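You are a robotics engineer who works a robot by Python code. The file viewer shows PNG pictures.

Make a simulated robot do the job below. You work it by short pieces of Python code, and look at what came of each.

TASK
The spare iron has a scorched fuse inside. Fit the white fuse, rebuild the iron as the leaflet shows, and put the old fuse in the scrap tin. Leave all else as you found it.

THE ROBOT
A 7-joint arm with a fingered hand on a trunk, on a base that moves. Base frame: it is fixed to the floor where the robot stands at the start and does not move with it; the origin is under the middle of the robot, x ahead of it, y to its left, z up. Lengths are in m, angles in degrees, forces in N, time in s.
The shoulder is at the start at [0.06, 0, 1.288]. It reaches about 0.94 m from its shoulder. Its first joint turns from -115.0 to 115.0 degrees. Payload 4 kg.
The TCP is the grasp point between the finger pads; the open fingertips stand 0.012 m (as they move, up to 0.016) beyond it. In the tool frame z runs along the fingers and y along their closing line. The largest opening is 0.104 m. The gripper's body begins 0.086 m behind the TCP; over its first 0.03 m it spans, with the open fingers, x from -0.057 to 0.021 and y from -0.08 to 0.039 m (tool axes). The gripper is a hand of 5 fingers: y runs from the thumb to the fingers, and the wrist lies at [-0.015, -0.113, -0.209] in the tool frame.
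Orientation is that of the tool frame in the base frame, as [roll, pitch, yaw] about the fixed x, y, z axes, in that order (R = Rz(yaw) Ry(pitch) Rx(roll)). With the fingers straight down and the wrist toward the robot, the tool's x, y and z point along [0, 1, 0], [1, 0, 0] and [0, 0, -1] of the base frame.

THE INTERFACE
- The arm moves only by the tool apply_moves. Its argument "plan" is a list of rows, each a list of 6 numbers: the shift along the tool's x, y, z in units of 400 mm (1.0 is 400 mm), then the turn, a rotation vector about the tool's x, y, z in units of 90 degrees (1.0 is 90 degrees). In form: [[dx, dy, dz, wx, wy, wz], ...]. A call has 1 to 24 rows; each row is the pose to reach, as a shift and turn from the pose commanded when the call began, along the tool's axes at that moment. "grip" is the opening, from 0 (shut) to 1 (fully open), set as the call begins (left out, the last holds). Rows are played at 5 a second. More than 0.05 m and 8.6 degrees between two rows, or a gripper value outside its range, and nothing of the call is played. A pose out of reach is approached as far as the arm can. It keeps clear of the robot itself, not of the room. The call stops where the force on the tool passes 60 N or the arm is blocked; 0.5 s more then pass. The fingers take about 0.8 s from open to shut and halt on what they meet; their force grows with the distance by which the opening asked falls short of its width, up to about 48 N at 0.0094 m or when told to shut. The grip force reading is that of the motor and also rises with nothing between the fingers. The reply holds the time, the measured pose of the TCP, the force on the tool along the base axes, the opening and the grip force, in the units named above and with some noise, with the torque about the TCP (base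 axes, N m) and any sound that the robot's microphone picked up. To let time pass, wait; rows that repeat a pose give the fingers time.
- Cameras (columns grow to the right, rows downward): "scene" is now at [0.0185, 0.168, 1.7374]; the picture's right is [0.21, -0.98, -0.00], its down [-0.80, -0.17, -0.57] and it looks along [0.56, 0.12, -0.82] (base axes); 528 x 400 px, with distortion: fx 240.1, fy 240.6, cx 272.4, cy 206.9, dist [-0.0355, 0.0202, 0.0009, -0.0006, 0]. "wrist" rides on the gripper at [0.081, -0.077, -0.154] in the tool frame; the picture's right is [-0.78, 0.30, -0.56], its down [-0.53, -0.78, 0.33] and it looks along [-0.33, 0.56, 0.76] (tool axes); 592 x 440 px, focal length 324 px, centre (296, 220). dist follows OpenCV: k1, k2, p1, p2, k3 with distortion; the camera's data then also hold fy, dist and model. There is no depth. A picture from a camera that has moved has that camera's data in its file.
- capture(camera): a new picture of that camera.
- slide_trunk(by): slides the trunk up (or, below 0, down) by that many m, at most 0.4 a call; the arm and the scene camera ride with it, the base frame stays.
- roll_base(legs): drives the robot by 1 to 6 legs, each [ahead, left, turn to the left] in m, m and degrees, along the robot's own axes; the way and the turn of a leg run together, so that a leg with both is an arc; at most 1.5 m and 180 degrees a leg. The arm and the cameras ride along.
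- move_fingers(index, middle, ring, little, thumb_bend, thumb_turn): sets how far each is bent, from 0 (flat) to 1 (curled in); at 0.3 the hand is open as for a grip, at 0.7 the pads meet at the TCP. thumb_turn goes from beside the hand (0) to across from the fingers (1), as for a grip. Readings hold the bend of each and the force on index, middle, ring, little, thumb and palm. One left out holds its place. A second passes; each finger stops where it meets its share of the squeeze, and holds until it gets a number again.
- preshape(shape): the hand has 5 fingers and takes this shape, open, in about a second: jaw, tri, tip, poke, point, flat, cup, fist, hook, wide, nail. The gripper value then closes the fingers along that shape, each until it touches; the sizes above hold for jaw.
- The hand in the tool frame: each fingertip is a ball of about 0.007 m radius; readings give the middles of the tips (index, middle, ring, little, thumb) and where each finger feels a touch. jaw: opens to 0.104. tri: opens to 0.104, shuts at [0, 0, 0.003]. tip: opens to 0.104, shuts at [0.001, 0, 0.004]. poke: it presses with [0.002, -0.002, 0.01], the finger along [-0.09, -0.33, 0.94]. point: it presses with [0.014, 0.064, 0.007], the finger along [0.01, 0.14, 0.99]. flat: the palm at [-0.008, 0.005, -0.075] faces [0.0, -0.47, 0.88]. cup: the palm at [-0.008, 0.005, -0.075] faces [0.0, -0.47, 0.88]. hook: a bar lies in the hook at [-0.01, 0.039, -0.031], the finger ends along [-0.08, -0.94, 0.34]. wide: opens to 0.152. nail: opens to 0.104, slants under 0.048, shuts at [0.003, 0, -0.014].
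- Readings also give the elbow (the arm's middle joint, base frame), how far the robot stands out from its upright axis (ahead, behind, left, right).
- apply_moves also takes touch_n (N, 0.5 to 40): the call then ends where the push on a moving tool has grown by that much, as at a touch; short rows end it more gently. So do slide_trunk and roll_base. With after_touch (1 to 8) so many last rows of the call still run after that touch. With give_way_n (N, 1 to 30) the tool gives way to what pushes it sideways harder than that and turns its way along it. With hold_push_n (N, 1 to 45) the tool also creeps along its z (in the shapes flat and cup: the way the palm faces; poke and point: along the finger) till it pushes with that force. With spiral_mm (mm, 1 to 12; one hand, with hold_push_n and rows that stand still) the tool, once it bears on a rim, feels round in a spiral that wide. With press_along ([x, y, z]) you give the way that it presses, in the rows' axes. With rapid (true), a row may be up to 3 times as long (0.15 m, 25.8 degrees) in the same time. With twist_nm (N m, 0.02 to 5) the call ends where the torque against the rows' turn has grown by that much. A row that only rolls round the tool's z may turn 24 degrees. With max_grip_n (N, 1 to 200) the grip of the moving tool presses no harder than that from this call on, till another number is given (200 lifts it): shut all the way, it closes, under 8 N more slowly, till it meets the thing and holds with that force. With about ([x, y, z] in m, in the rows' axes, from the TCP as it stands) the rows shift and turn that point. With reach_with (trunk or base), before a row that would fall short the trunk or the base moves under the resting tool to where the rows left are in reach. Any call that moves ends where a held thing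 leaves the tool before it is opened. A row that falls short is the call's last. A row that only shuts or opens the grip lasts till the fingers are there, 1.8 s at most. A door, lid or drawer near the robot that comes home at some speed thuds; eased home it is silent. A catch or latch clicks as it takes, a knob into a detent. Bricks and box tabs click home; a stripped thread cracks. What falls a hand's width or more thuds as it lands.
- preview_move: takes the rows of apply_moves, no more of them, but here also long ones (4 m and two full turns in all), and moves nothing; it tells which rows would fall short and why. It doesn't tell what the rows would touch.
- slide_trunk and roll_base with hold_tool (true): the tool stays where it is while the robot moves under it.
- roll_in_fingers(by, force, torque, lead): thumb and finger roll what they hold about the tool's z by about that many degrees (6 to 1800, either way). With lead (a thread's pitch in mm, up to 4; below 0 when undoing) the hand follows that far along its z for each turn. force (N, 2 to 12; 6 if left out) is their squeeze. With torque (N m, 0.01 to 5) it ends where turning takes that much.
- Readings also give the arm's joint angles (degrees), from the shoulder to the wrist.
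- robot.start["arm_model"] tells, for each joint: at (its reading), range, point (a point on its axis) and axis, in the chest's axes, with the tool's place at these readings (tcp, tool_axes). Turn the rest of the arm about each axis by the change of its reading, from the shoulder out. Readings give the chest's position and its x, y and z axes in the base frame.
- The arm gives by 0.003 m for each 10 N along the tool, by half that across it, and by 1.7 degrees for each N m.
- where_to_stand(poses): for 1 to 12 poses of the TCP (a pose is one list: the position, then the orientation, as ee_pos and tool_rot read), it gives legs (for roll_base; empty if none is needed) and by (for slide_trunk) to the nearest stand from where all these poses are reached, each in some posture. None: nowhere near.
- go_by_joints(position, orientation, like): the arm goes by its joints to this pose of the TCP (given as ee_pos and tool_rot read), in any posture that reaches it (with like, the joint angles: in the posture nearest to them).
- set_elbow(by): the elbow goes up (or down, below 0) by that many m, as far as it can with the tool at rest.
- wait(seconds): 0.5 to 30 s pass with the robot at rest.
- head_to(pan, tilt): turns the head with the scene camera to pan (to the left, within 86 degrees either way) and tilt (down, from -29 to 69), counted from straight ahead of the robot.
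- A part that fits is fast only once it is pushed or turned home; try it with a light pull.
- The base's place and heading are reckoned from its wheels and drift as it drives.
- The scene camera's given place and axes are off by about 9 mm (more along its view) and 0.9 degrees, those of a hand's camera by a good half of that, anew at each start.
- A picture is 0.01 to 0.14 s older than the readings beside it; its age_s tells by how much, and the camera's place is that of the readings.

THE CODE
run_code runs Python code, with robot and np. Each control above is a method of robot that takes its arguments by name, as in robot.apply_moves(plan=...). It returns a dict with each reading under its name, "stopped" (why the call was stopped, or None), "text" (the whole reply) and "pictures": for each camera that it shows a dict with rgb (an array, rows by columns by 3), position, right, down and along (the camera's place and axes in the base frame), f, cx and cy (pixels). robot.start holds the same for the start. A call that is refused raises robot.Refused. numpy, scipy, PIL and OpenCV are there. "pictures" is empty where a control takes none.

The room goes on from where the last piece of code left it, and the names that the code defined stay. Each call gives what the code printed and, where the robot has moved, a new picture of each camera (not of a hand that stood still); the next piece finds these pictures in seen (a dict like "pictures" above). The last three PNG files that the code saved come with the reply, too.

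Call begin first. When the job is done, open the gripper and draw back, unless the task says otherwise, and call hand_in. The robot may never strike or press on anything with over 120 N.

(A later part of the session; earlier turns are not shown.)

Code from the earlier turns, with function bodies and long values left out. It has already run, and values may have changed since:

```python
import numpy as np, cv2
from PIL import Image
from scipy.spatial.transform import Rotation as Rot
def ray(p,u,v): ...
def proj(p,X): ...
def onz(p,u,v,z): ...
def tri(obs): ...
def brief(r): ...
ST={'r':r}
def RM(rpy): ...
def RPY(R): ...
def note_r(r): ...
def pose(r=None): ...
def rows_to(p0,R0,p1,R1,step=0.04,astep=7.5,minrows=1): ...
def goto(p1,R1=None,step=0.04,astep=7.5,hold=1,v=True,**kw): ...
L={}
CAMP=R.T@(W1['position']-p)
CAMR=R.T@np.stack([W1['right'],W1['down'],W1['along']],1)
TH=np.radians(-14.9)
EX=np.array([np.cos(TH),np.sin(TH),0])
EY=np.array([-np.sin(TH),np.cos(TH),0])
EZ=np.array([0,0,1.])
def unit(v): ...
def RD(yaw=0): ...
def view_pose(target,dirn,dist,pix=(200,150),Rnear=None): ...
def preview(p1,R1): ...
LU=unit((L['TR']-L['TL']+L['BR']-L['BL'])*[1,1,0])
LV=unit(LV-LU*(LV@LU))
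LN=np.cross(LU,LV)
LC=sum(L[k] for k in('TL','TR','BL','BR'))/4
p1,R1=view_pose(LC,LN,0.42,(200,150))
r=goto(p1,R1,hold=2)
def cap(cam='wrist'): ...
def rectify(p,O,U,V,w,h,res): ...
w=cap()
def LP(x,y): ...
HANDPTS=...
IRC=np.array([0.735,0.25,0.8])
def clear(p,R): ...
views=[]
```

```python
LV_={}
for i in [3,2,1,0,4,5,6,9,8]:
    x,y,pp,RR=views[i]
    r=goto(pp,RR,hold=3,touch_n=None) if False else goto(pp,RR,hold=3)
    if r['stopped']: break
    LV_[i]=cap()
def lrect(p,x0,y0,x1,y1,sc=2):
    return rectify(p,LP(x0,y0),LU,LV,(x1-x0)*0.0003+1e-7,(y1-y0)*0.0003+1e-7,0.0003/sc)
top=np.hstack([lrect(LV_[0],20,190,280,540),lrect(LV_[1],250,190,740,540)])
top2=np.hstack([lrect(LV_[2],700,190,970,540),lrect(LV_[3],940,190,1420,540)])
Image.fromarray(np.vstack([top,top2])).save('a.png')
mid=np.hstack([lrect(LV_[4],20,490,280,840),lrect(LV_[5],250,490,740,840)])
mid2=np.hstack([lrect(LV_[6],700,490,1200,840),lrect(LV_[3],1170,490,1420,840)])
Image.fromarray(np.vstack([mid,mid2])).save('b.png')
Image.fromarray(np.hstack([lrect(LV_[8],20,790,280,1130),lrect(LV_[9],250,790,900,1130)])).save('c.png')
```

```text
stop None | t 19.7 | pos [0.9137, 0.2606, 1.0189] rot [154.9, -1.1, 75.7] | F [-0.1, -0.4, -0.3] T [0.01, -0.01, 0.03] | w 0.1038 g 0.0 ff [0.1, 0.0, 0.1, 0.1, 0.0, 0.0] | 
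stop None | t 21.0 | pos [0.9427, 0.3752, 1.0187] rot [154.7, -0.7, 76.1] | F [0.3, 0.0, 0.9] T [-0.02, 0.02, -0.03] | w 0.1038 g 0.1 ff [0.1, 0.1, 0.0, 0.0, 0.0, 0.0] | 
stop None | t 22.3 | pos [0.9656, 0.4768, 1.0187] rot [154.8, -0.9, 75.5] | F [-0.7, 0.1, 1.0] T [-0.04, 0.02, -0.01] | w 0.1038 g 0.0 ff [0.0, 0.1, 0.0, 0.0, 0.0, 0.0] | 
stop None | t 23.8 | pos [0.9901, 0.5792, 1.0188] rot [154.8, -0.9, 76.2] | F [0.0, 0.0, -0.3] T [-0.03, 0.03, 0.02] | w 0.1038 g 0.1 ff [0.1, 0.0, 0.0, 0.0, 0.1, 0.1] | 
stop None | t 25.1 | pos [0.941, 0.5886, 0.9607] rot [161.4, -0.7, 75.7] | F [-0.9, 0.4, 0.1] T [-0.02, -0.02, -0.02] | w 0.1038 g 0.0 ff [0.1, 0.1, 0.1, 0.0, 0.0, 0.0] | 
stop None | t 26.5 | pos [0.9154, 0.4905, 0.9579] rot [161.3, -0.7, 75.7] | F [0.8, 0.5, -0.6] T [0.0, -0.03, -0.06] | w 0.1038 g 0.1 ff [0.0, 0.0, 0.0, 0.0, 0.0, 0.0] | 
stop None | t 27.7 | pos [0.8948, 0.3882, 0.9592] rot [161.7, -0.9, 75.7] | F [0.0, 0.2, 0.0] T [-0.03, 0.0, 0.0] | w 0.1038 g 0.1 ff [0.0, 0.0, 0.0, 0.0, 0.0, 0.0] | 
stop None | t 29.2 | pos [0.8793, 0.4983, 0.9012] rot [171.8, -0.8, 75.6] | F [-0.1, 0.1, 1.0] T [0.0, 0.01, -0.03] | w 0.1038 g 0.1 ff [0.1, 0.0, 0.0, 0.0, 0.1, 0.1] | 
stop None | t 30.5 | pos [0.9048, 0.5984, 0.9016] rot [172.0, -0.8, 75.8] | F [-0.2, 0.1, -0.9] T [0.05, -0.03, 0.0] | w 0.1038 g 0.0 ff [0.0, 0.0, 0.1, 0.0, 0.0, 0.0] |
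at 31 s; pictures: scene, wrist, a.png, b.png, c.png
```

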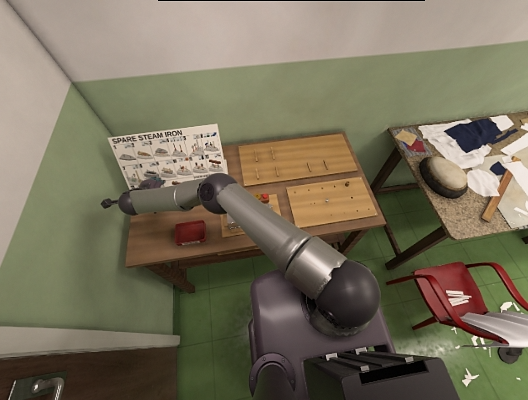

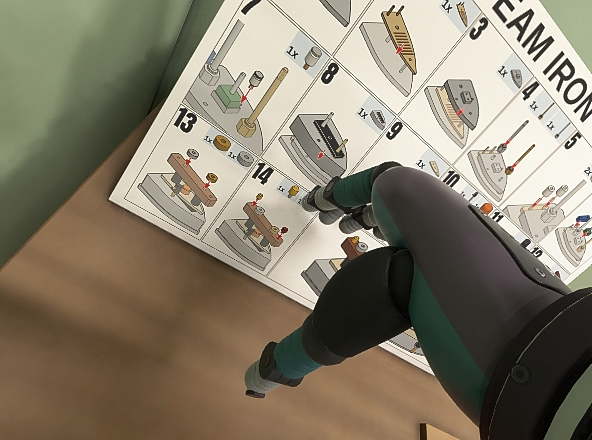

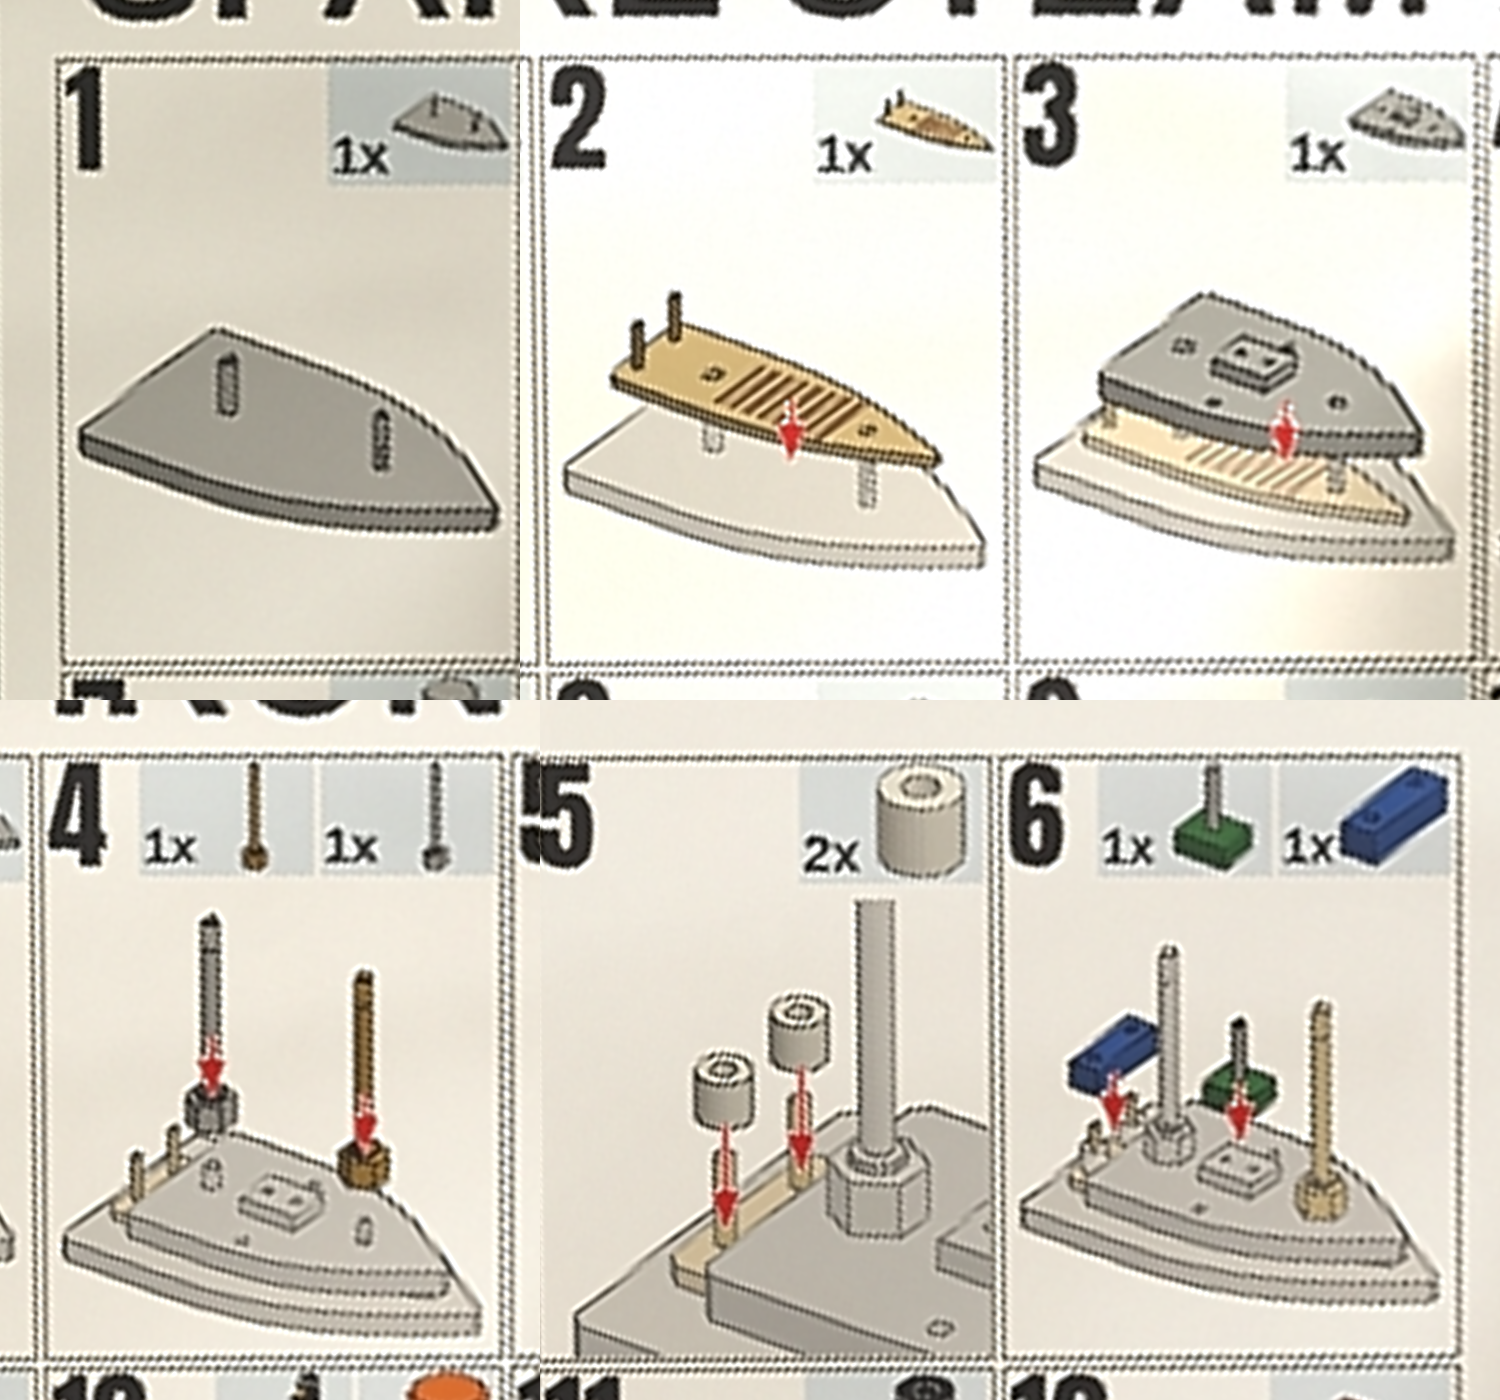

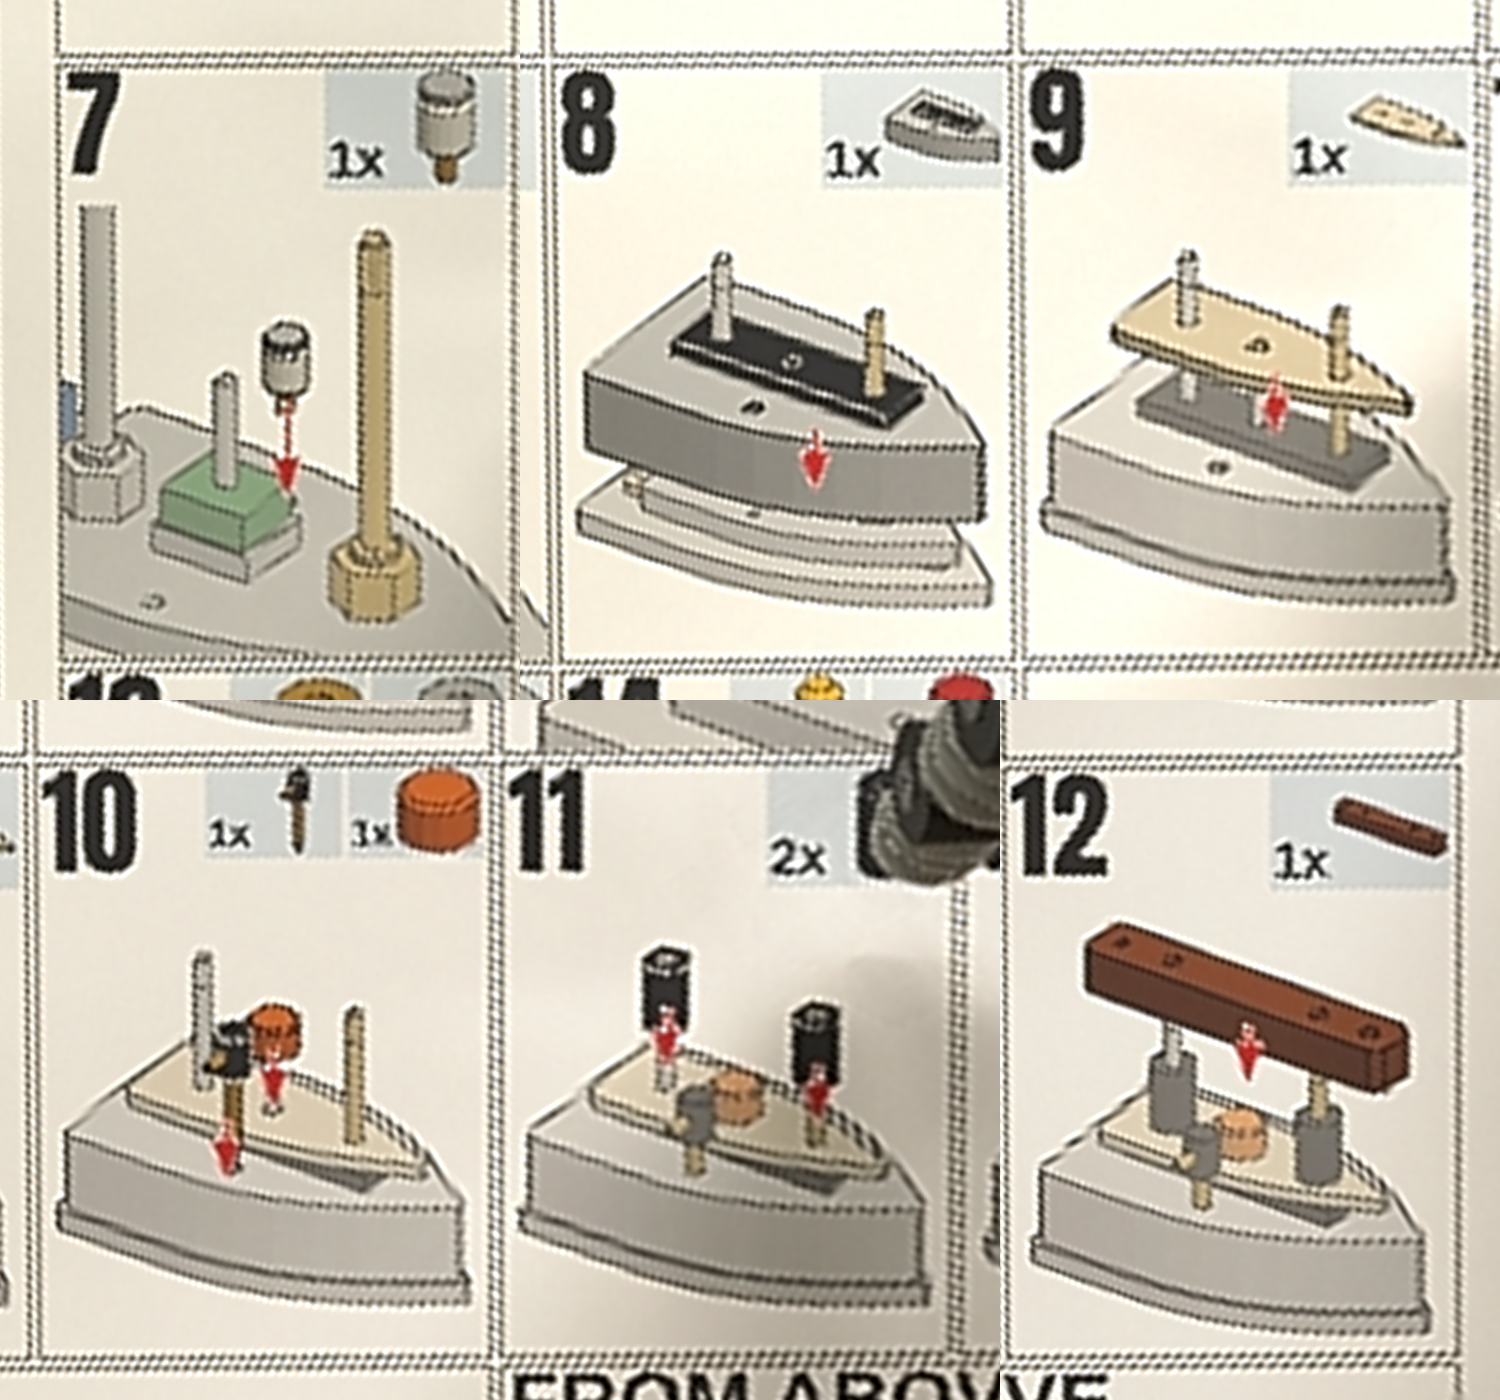

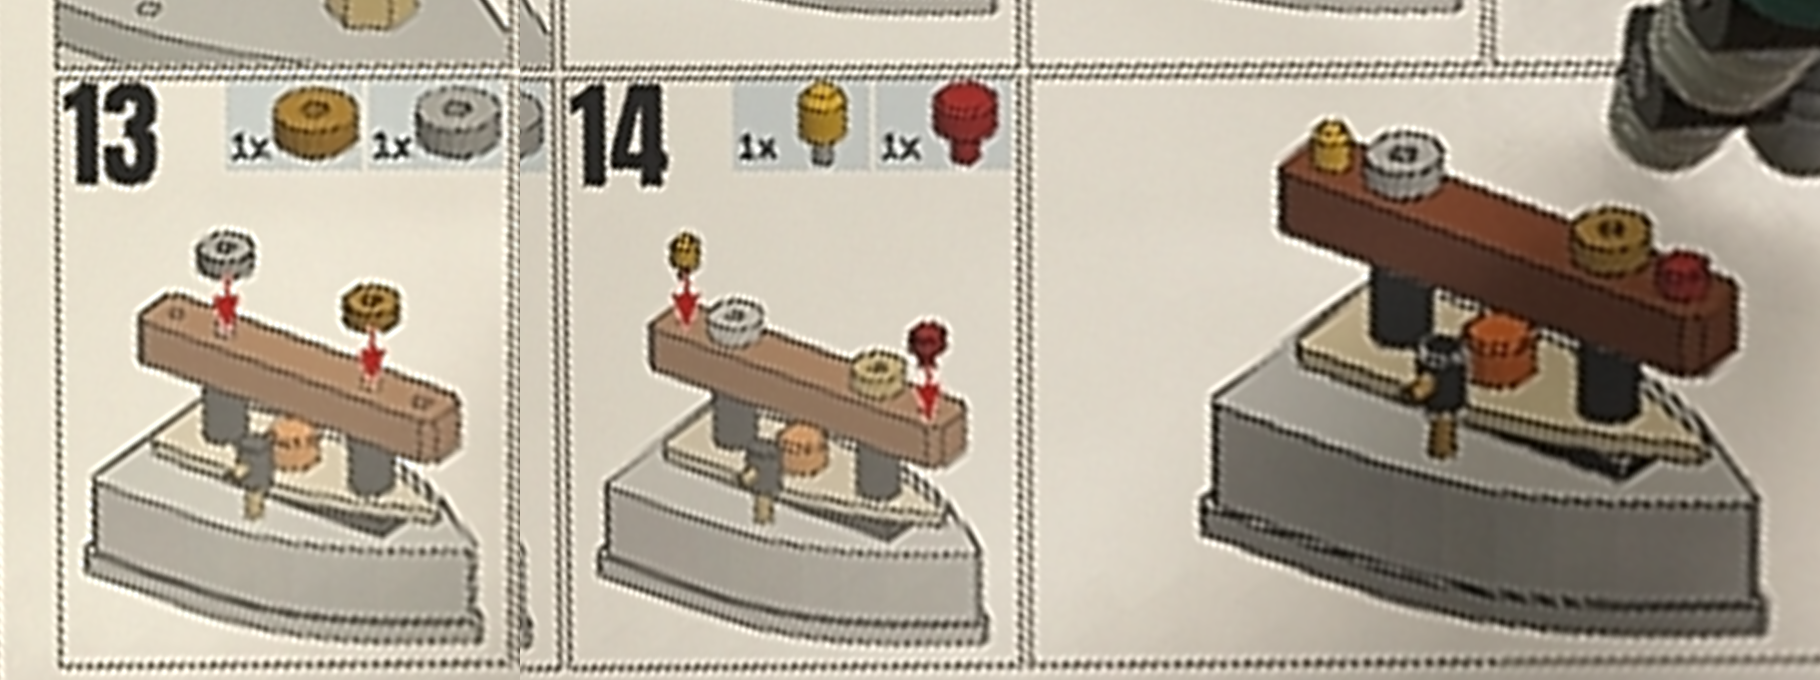

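```python
p,R=pose()
goto(p-0.08*EX+[0,0,0.17],RD(0))
DB=[]  # all wrist pictures with tool poses
def shot(tag=''):
    r=robot.capture(camera='wrist'); note_r(r)
    p,R=pose(r); w=dict(r['pictures']['wrist']); w['tp']=p; w['tR']=R; w['tag']=tag; w['r']={k:v for k,v in r.items() if k not in('pictures','text')}
    DB.append(w); return w
def dirv(az,el): # direction camera->target; az 0 = along EX, left +
    a=np.radians(az);e=np.radians(el)
    return np.cos(e)*(np.cos(a)*EX+np.sin(a)*EY)-np.sin(e)*EZ
T=np.array([0.735,0.25,0.89])
cands=[]
for az,el,yaw,dist in [(0,85,0,0.32),(0,50,0,0.34),(-50,45,-20,0.34),(50,50,60,0.34),(0,25,0,0.34)]:
    pp,RR=view_pose(T,dirv(az,el),dist,(170,170),RD(yaw))
    print(az,el,pp,RPY(RR),clear(pp,RR),preview(pp,RR).split('\n')[0])
    cands.append((pp,RR))
```

```text
stop None | t 32.2 | pos [0.8284, 0.6194, 1.0706] rot [179.8, 0.1, 75.1] | F [0.8, -0.5, -1.3] T [0.0, -0.02, 0.02] | w 0.1038 g 0.0 ff [0.1, 0.0, 0.0, 0.0, 0.0, 0.0] | 
0 85 [0.6862 0.1708 1.0406] [-153.7378    2.7579   75.4941] (np.float64(0.201), np.float64(0.201), np.float64(0.041)) every row is in reach
0 50 [0.5941 0.1955 1.0125] [171.2403   1.9449  73.1967] (np.float64(0.281), np.float64(0.192), np.float64(0.052)) every row is in reach
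-50 45 [0.611  0.3089 1.0279] [168.2167  18.537   40.4497] (np.float64(0.306), np.float64(0.206), np.float64(0.07)) every row is in reach
50 50 [0.6949 0.1116 1.0208] [171.3535   7.1919 129.4678] (np.float64(0.193), np.float64(0.201), np.float64(0.059)) every row is in reach
0 25 [0.5547 0.2061 0.9486] [146.2773   0.4014  72.2935] (np.float64(0.302), np.float64(0.103), np.float64(0.045)) would fall short: row 10, 11, 12, 13 (row 10: the arm would meet the robot's body; short by 0.032 m and 2.0 degrees; the last pose is in reach with the trunk moved by 0.05 m; with reach_with the robot looks for a place from which the rows are in reach)
at 32 s; pictures: scene, wrist
```

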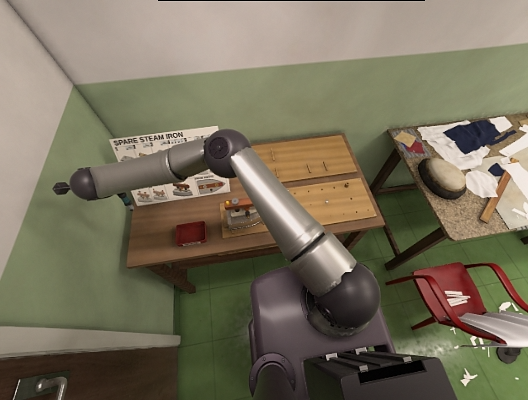

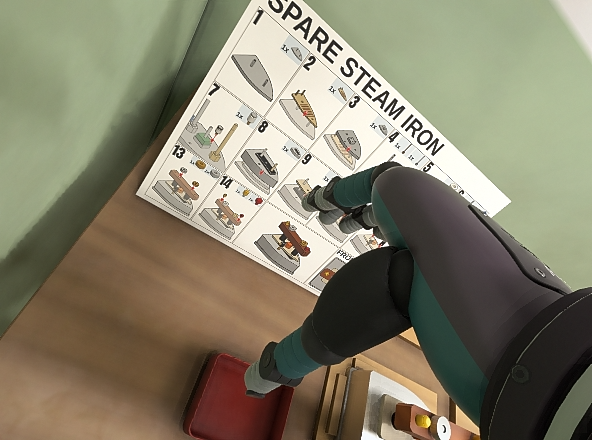

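```python
shot('leaf')
def crop(w,c,half=(130,130),sc=4):
    u,v=int(round(c[0])),int(round(c[1]))
    im=np.pad(w['rgb'],((300,300),(300,300),(0,0)))
    sub=im[v+300-half[1]:v+300+half[1],u+300-half[0]:u+300+half[0]]
    return np.array(Image.fromarray(sub).resize((2*half[0]*sc,2*half[1]*sc),Image.BICUBIC))
def vcam(w,target,fov=0.26,size=800,up=EZ,aspect=1.0):
    """virtual camera at the same place, aimed at target, upright; fov = width in m at the target"""
    o=np.array(w['position']);d=np.array(target)-o;dist=np.linalg.norm(d);a=d/dist
    if abs(a@up)>0.97: up=EX
    rt=unit(np.cross(a,up));dn=np.cross(a,rt)
    f=size*dist/fov;H=int(size*aspect)
    uu,vv=np.meshgrid(np.arange(size)+.5,np.arange(H)+.5)
    X=o+a+((uu.reshape(-1,1)-size/2)*rt+(vv.reshape(-1,1)-H/2)*dn)/f
    m=proj(w,X).reshape(H,size,2).astype(np.float32)
    rgb=cv2.remap(w['rgb'],m[...,0]-0.5,m[...,1]-0.5,cv2.INTER_CUBIC)
    return dict(rgb=rgb,position=o,right=rt,down=dn,along=a,f=f,cx=size/2,cy=H/2)
ws=[]
p,R=pose()
goto([0.72,0.35,1.09],RD(0))
for pp,RR in cands[:4]:
    p,R=pose()
    r=goto(pp,RR,hold=4)
    ws.append(shot('iron'))
vs=[vcam(w,T,0.3,800)['rgb'] for w in ws]
Image.fromarray(np.hstack(vs[:2])).save('a.png');Image.fromarray(np.hstack(vs[2:])).save('b.png')
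```

```text
Traceback (most recent call last):
  File "code11", line 2, in <module>
    shot('leaf')
    ~~~~^^^^^^^^
  File "code10", line 7, in shot
    p,R=pose(r); w=dict(r['pictures']['wrist']); w['tp']=p; w['tR']=R; w['tag']=tag; w['r']={k:v for k,v in r.items() if k not in('pictures','text')}
        ~~~~^^^
  File "code4", line 8, in pose
    r=r or ST['r']; return np.array(r['ee_pos'],float),RM(r['tool_rot'])
                                    ~^^^^^^^^^^
KeyError: 'ee_pos'
at 32 s; pictures: none, as the robot has not moved
```

```python
def shot(tag='',settle=True):
    r=note_r(robot.wait(seconds=0.5)) if settle else ST['r']
    w=dict(robot.capture(camera='wrist')['pictures']['wrist'])
    p,R=pose(r); w['tp']=p; w['tR']=R; w['tag']=tag; w['r']={k:v for k,v in r.items() if k not in('pictures','text')}
    DB.append(w); return w
note_r(robot.wait(seconds=0.5))
w=shot('leaf')
print(w['tR'].T@(w['position']-w['tp']), w['position'], w['right'])
def crop(w,c,half=(130,130),sc=4):
    u,v=int(round(c[0])),int(round(c[1]))
    im=np.pad(w['rgb'],((300,300),(300,300),(0,0)))
    sub=im[v+300-half[1]:v+300+half[1],u+300-half[0]:u+300+half[0]]
    return np.array(Image.fromarray(sub).resize((2*half[0]*sc,2*half[1]*sc),Image.BICUBIC))
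def vcam(w,target,fov=0.26,size=800,up=EZ,aspect=1.0):
    o=np.array(w['position']);d=np.array(target)-o;dist=np.linalg.norm(d);a=d/dist
    if abs(a@up)>0.97: up=EX
    rt=unit(np.cross(a,up));dn=np.cross(a,rt)
    f=size*dist/fov;H=int(size*aspect)
    uu,vv=np.meshgrid(np.arange(size)+.5,np.arange(H)+.5)
    X=o+a+((uu.reshape(-1,1)-size/2)*rt+(vv.reshape(-1,1)-H/2)*dn)/f
    m=proj(w,X).reshape(H,size,2).astype(np.float32)
    rgb=cv2.remap(w['rgb'],m[...,0]-0.5,m[...,1]-0.5,cv2.INTER_CUBIC)
    return dict(rgb=rgb,position=o,right=rt,down=dn,along=a,f=f,cx=size/2,cy=H/2)
ws=[]
goto([0.72,0.35,1.09],RD(0))
for pp,RR in cands[:4]:
    r=goto(pp,RR,hold=2)
    ws.append(shot('iron'))
vs=[vcam(w,T,0.3,800)['rgb'] for w in ws]
Image.fromarray(np.hstack(vs[:2])).save('a.png');Image.fromarray(np.hstack(vs[2:])).save('b.png')
```

```text
[ 0.0807 -0.0772 -0.1542] [0.7741 0.7174 1.2239] [ 0.0841 -0.8248  0.5591]
stop None | t 35.4 | pos [0.7199, 0.3501, 1.0911] rot [-180.0, -0.2, 75.1] | F [0.1, -0.5, 0.4] T [0.02, 0.03, -0.01] | w 0.1038 g 0.1 ff [0.1, 0.0, 0.1, 0.0, 0.1, 0.0] | 
stop None | t 37.0 | pos [0.6856, 0.168, 1.041] rot [-153.6, 3.0, 75.4] | F [0.0, -0.8, -0.2] T [-0.01, 0.02, -0.01] | w 0.1038 g 0.0 ff [0.0, 0.0, 0.0, 0.0, 0.1, 0.1] | 
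stop None | t 39.7 | pos [0.5942, 0.1966, 1.0135] rot [171.0, 1.9, 73.1] | F [-0.4, -0.2, 0.7] T [0.03, 0.0, 0.0] | w 0.1038 g 0.1 ff [0.1, 0.1, 0.1, 0.0, 0.0, 0.0] | 
stop None | t 41.8 | pos [0.6106, 0.3107, 1.027] rot [168.2, 18.8, 40.6] | F [0.2, 0.1, 0.7] T [0.0, 0.02, -0.01] | w 0.1038 g 0.1 ff [0.1, 0.0, 0.0, 0.0, 0.0, 0.0] | 
stop None | t 45.3 | pos [0.6944, 0.1098, 1.0202] rot [171.1, 7.1, 129.3] | F [-1.5, -0.4, 0.1] T [0.01, 0.03, -0.04] | w 0.1038 g 0.0 ff [0.1, 0.0, 0.0, 0.1, 0.1, 0.0] |
at 46 s; pictures: scene, wrist, a.png, b.png
```

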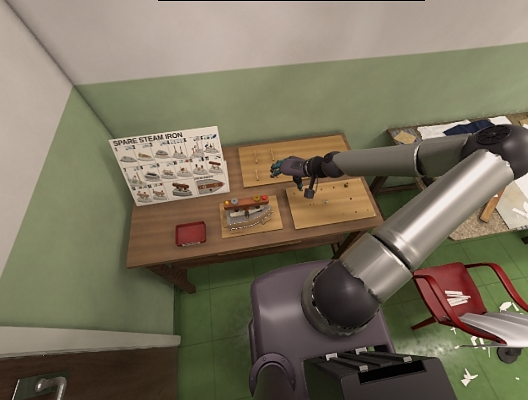

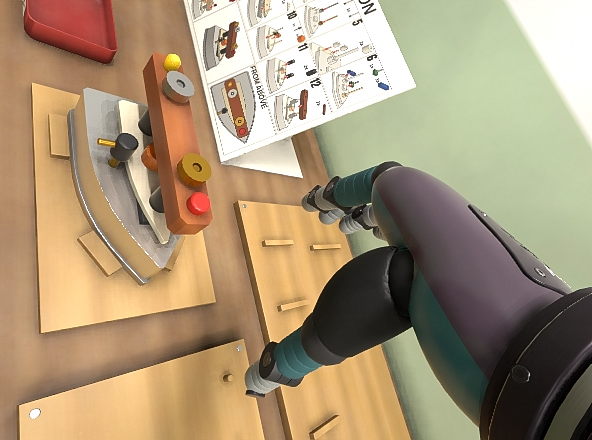

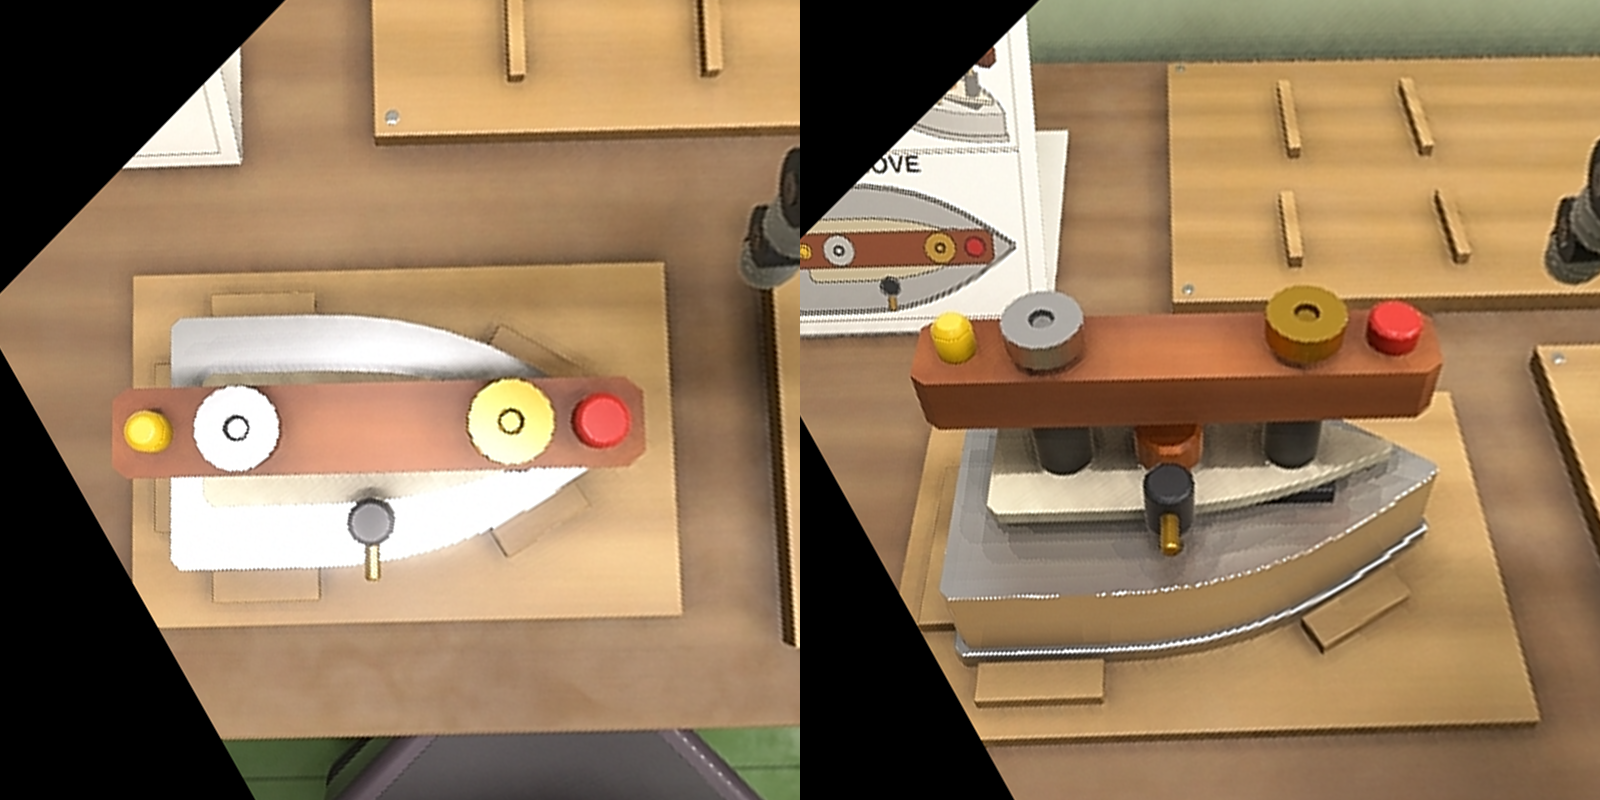

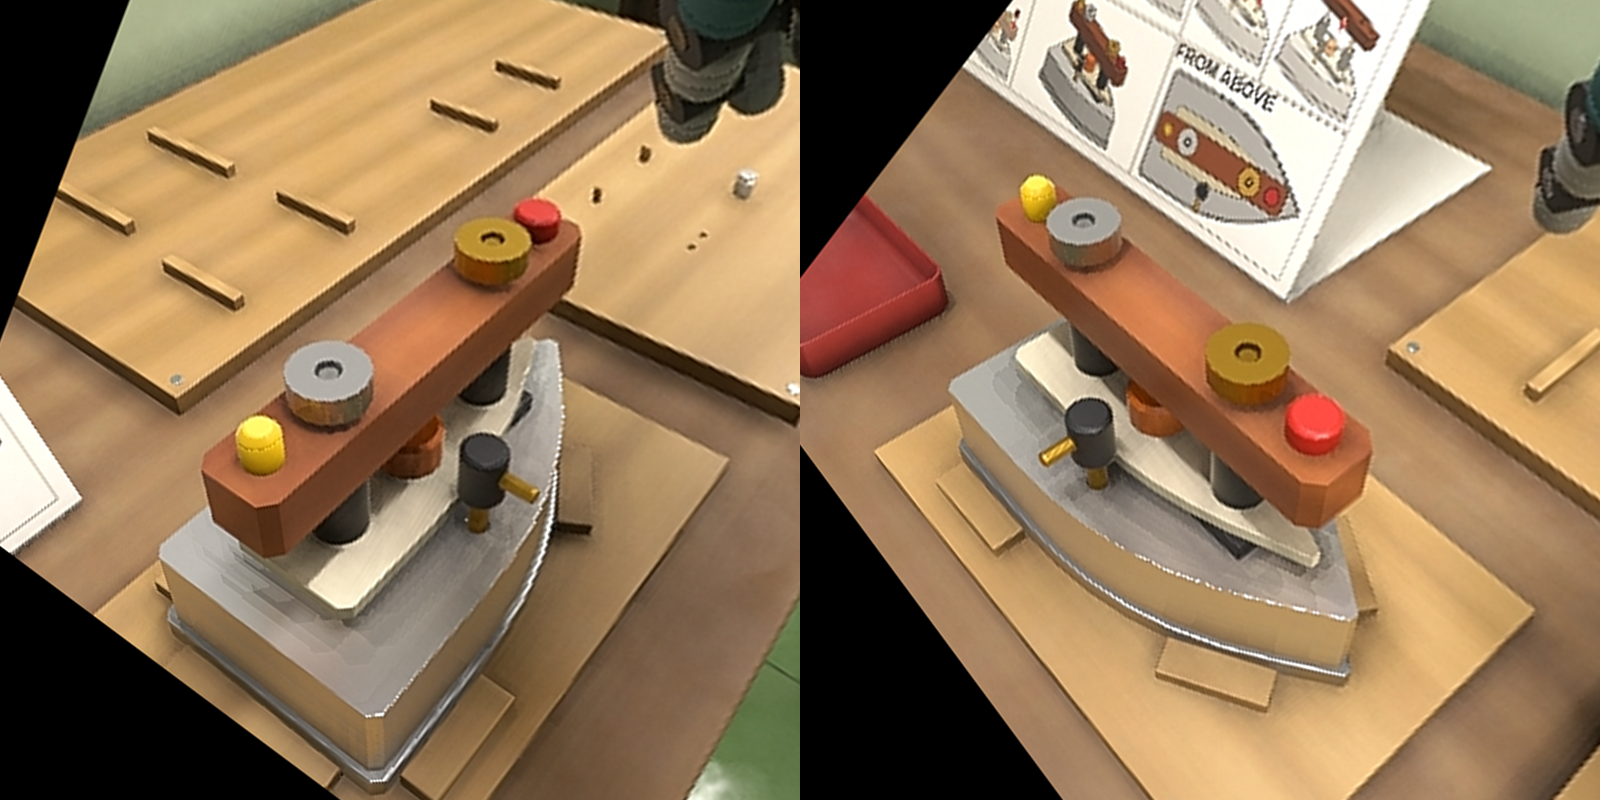

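```python
O=np.array([0.735,0.25,0.0])
def TW(a,b,z): return O+a*EX+b*EY+z*EZ     # table coords -> base
def WT(X): X=np.array(X)-O; return np.stack([X@EX,X@EY,X[...,2]],-1)
print(WT([0.6574,-0.0902,0.81]),WT([0.8128,0.0319,0.8]),WT([0.5134,-0.2591,0.8]))
wb=[]
for (a,b),az,el,yaw,dist in [((0.01,-0.27),0,80,0,0.30),((0.01,-0.45),0,80,0,0.30),((0.01,-0.45),0,45,0,0.33),((0.01,-0.27),40,45,40,0.33),((0.01,-0.33),-45,50,-40,0.33),((0.28,-0.32),0,65,0,0.33),((0.28,-0.08),0,70,0,0.33),((0.28,-0.12),50,50,40,0.36)]:
    pp,RR=view_pose(TW(a,b,0.81),dirv(az,el),dist,(180,170),RD(yaw))
    c=clear(pp,RR); pv=preview(pp,RR).split('\n')[0]
    print(pp,RPY(RR),c,pv)
    if min(c)>0.05 and pv.startswith('every'):
        p,R=pose()
        r=goto(pp,RR,hold=2); w=shot('board'); w['T']=TW(a,b,0.81); wb.append(w)
vs=[vcam(w,w['T'],0.34,700)['rgb'] for w in wb]
while len(vs)<8: vs.append(vs[0]*0)
Image.fromarray(np.vstack([np.hstack(vs[:2]),np.hstack(vs[2:4])])).save('a.png');Image.fromarray(np.vstack([np.hstack(vs[4:6]),np.hstack(vs[6:8])])).save('b.png')
```

```text
[ 0.0125 -0.3487  0.81  ] [ 0.1313 -0.1908  0.8   ] [-0.0832 -0.549   0.8   ]
[ 0.6154 -0.0859  0.9358] [-157.8411    1.4867   75.128 ] (np.float64(0.158), np.float64(0.101), np.float64(0.189)) every row is in reach
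stop None | t 48.9 | pos [0.6154, -0.0875, 0.9363] rot [-157.7, 1.8, 75.0] | F [0.0, 0.5, -0.6] T [0.01, -0.01, 0.0] | w 0.1038 g 0.1 ff [0.0, 0.1, 0.0, 0.1, 0.0, 0.0] | 
[ 0.5691 -0.2598  0.9358] [-157.8411    1.4867   75.128 ] (np.float64(0.162), np.float64(0.101), np.float64(0.334)) every row is in reach
stop None | t 51.0 | pos [0.5671, -0.2575, 0.9373] rot [-157.7, 1.7, 75.1] | F [0.5, 0.5, 0.2] T [0.0, 0.0, 0.01] | w 0.1038 g 0.1 ff [0.0, 0.0, 0.0, 0.0, 0.1, 0.1] | 
[ 0.4853 -0.2374  0.9113] [167.1551   0.9157  73.952 ] (np.float64(0.235), np.float64(0.087), np.float64(0.352)) every row is in reach
stop None | t 53.9 | pos [0.4855, -0.2378, 0.9109] rot [166.9, 1.1, 74.0] | F [0.1, 0.2, 0.1] T [0.04, -0.02, -0.04] | w 0.1038 g 0.0 ff [0.0, 0.0, 0.0, 0.0, 0.0, 0.0] | 
[ 0.5973 -0.1441  0.9113] [167.1551   0.9157 113.952 ] (np.float64(0.161), np.float64(0.087), np.float64(0.237)) every row is in reach
stop None | t 56.0 | pos [0.5975, -0.1446, 0.911] rot [167.4, 0.9, 114.2] | F [-0.6, 0.6, -0.4] T [0.02, 0.03, -0.04] | w 0.1038 g 0.0 ff [0.0, 0.1, 0.1, 0.1, 0.1, 0.0] | 
[ 0.529  -0.0179  0.9259] [172.1786   3.6581  32.1914] (np.float64(0.26), np.float64(0.107), np.float64(0.124)) every row is in reach
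stop None | t 59.4 | pos [0.5293, -0.0177, 0.9263] rot [172.1, 3.5, 32.2] | F [-0.3, 0.5, 0.4] T [0.02, 0.0, 0.01] | w 0.1038 g 0.0 ff [0.0, 0.0, 0.0, 0.1, 0.0, 0.0] | 
[ 0.8208 -0.1922  0.9485] [-172.8454    1.3611   74.566 ] (np.float64(-0.024), np.float64(0.129), np.float64(0.24)) every row is in reach
[0.8946 0.0365 0.9552] [-167.8442    1.4244   74.7469] (np.float64(-0.038), np.float64(0.13), np.float64(0.093)) every row is in reach
[ 0.9033 -0.0884  0.9374] [172.5285  -4.1383 117.8645] (np.float64(-0.073), np.float64(0.119), np.float64(0.208)) every row is in reach
at 60 s; pictures: scene, wrist, a.png, b.png
```

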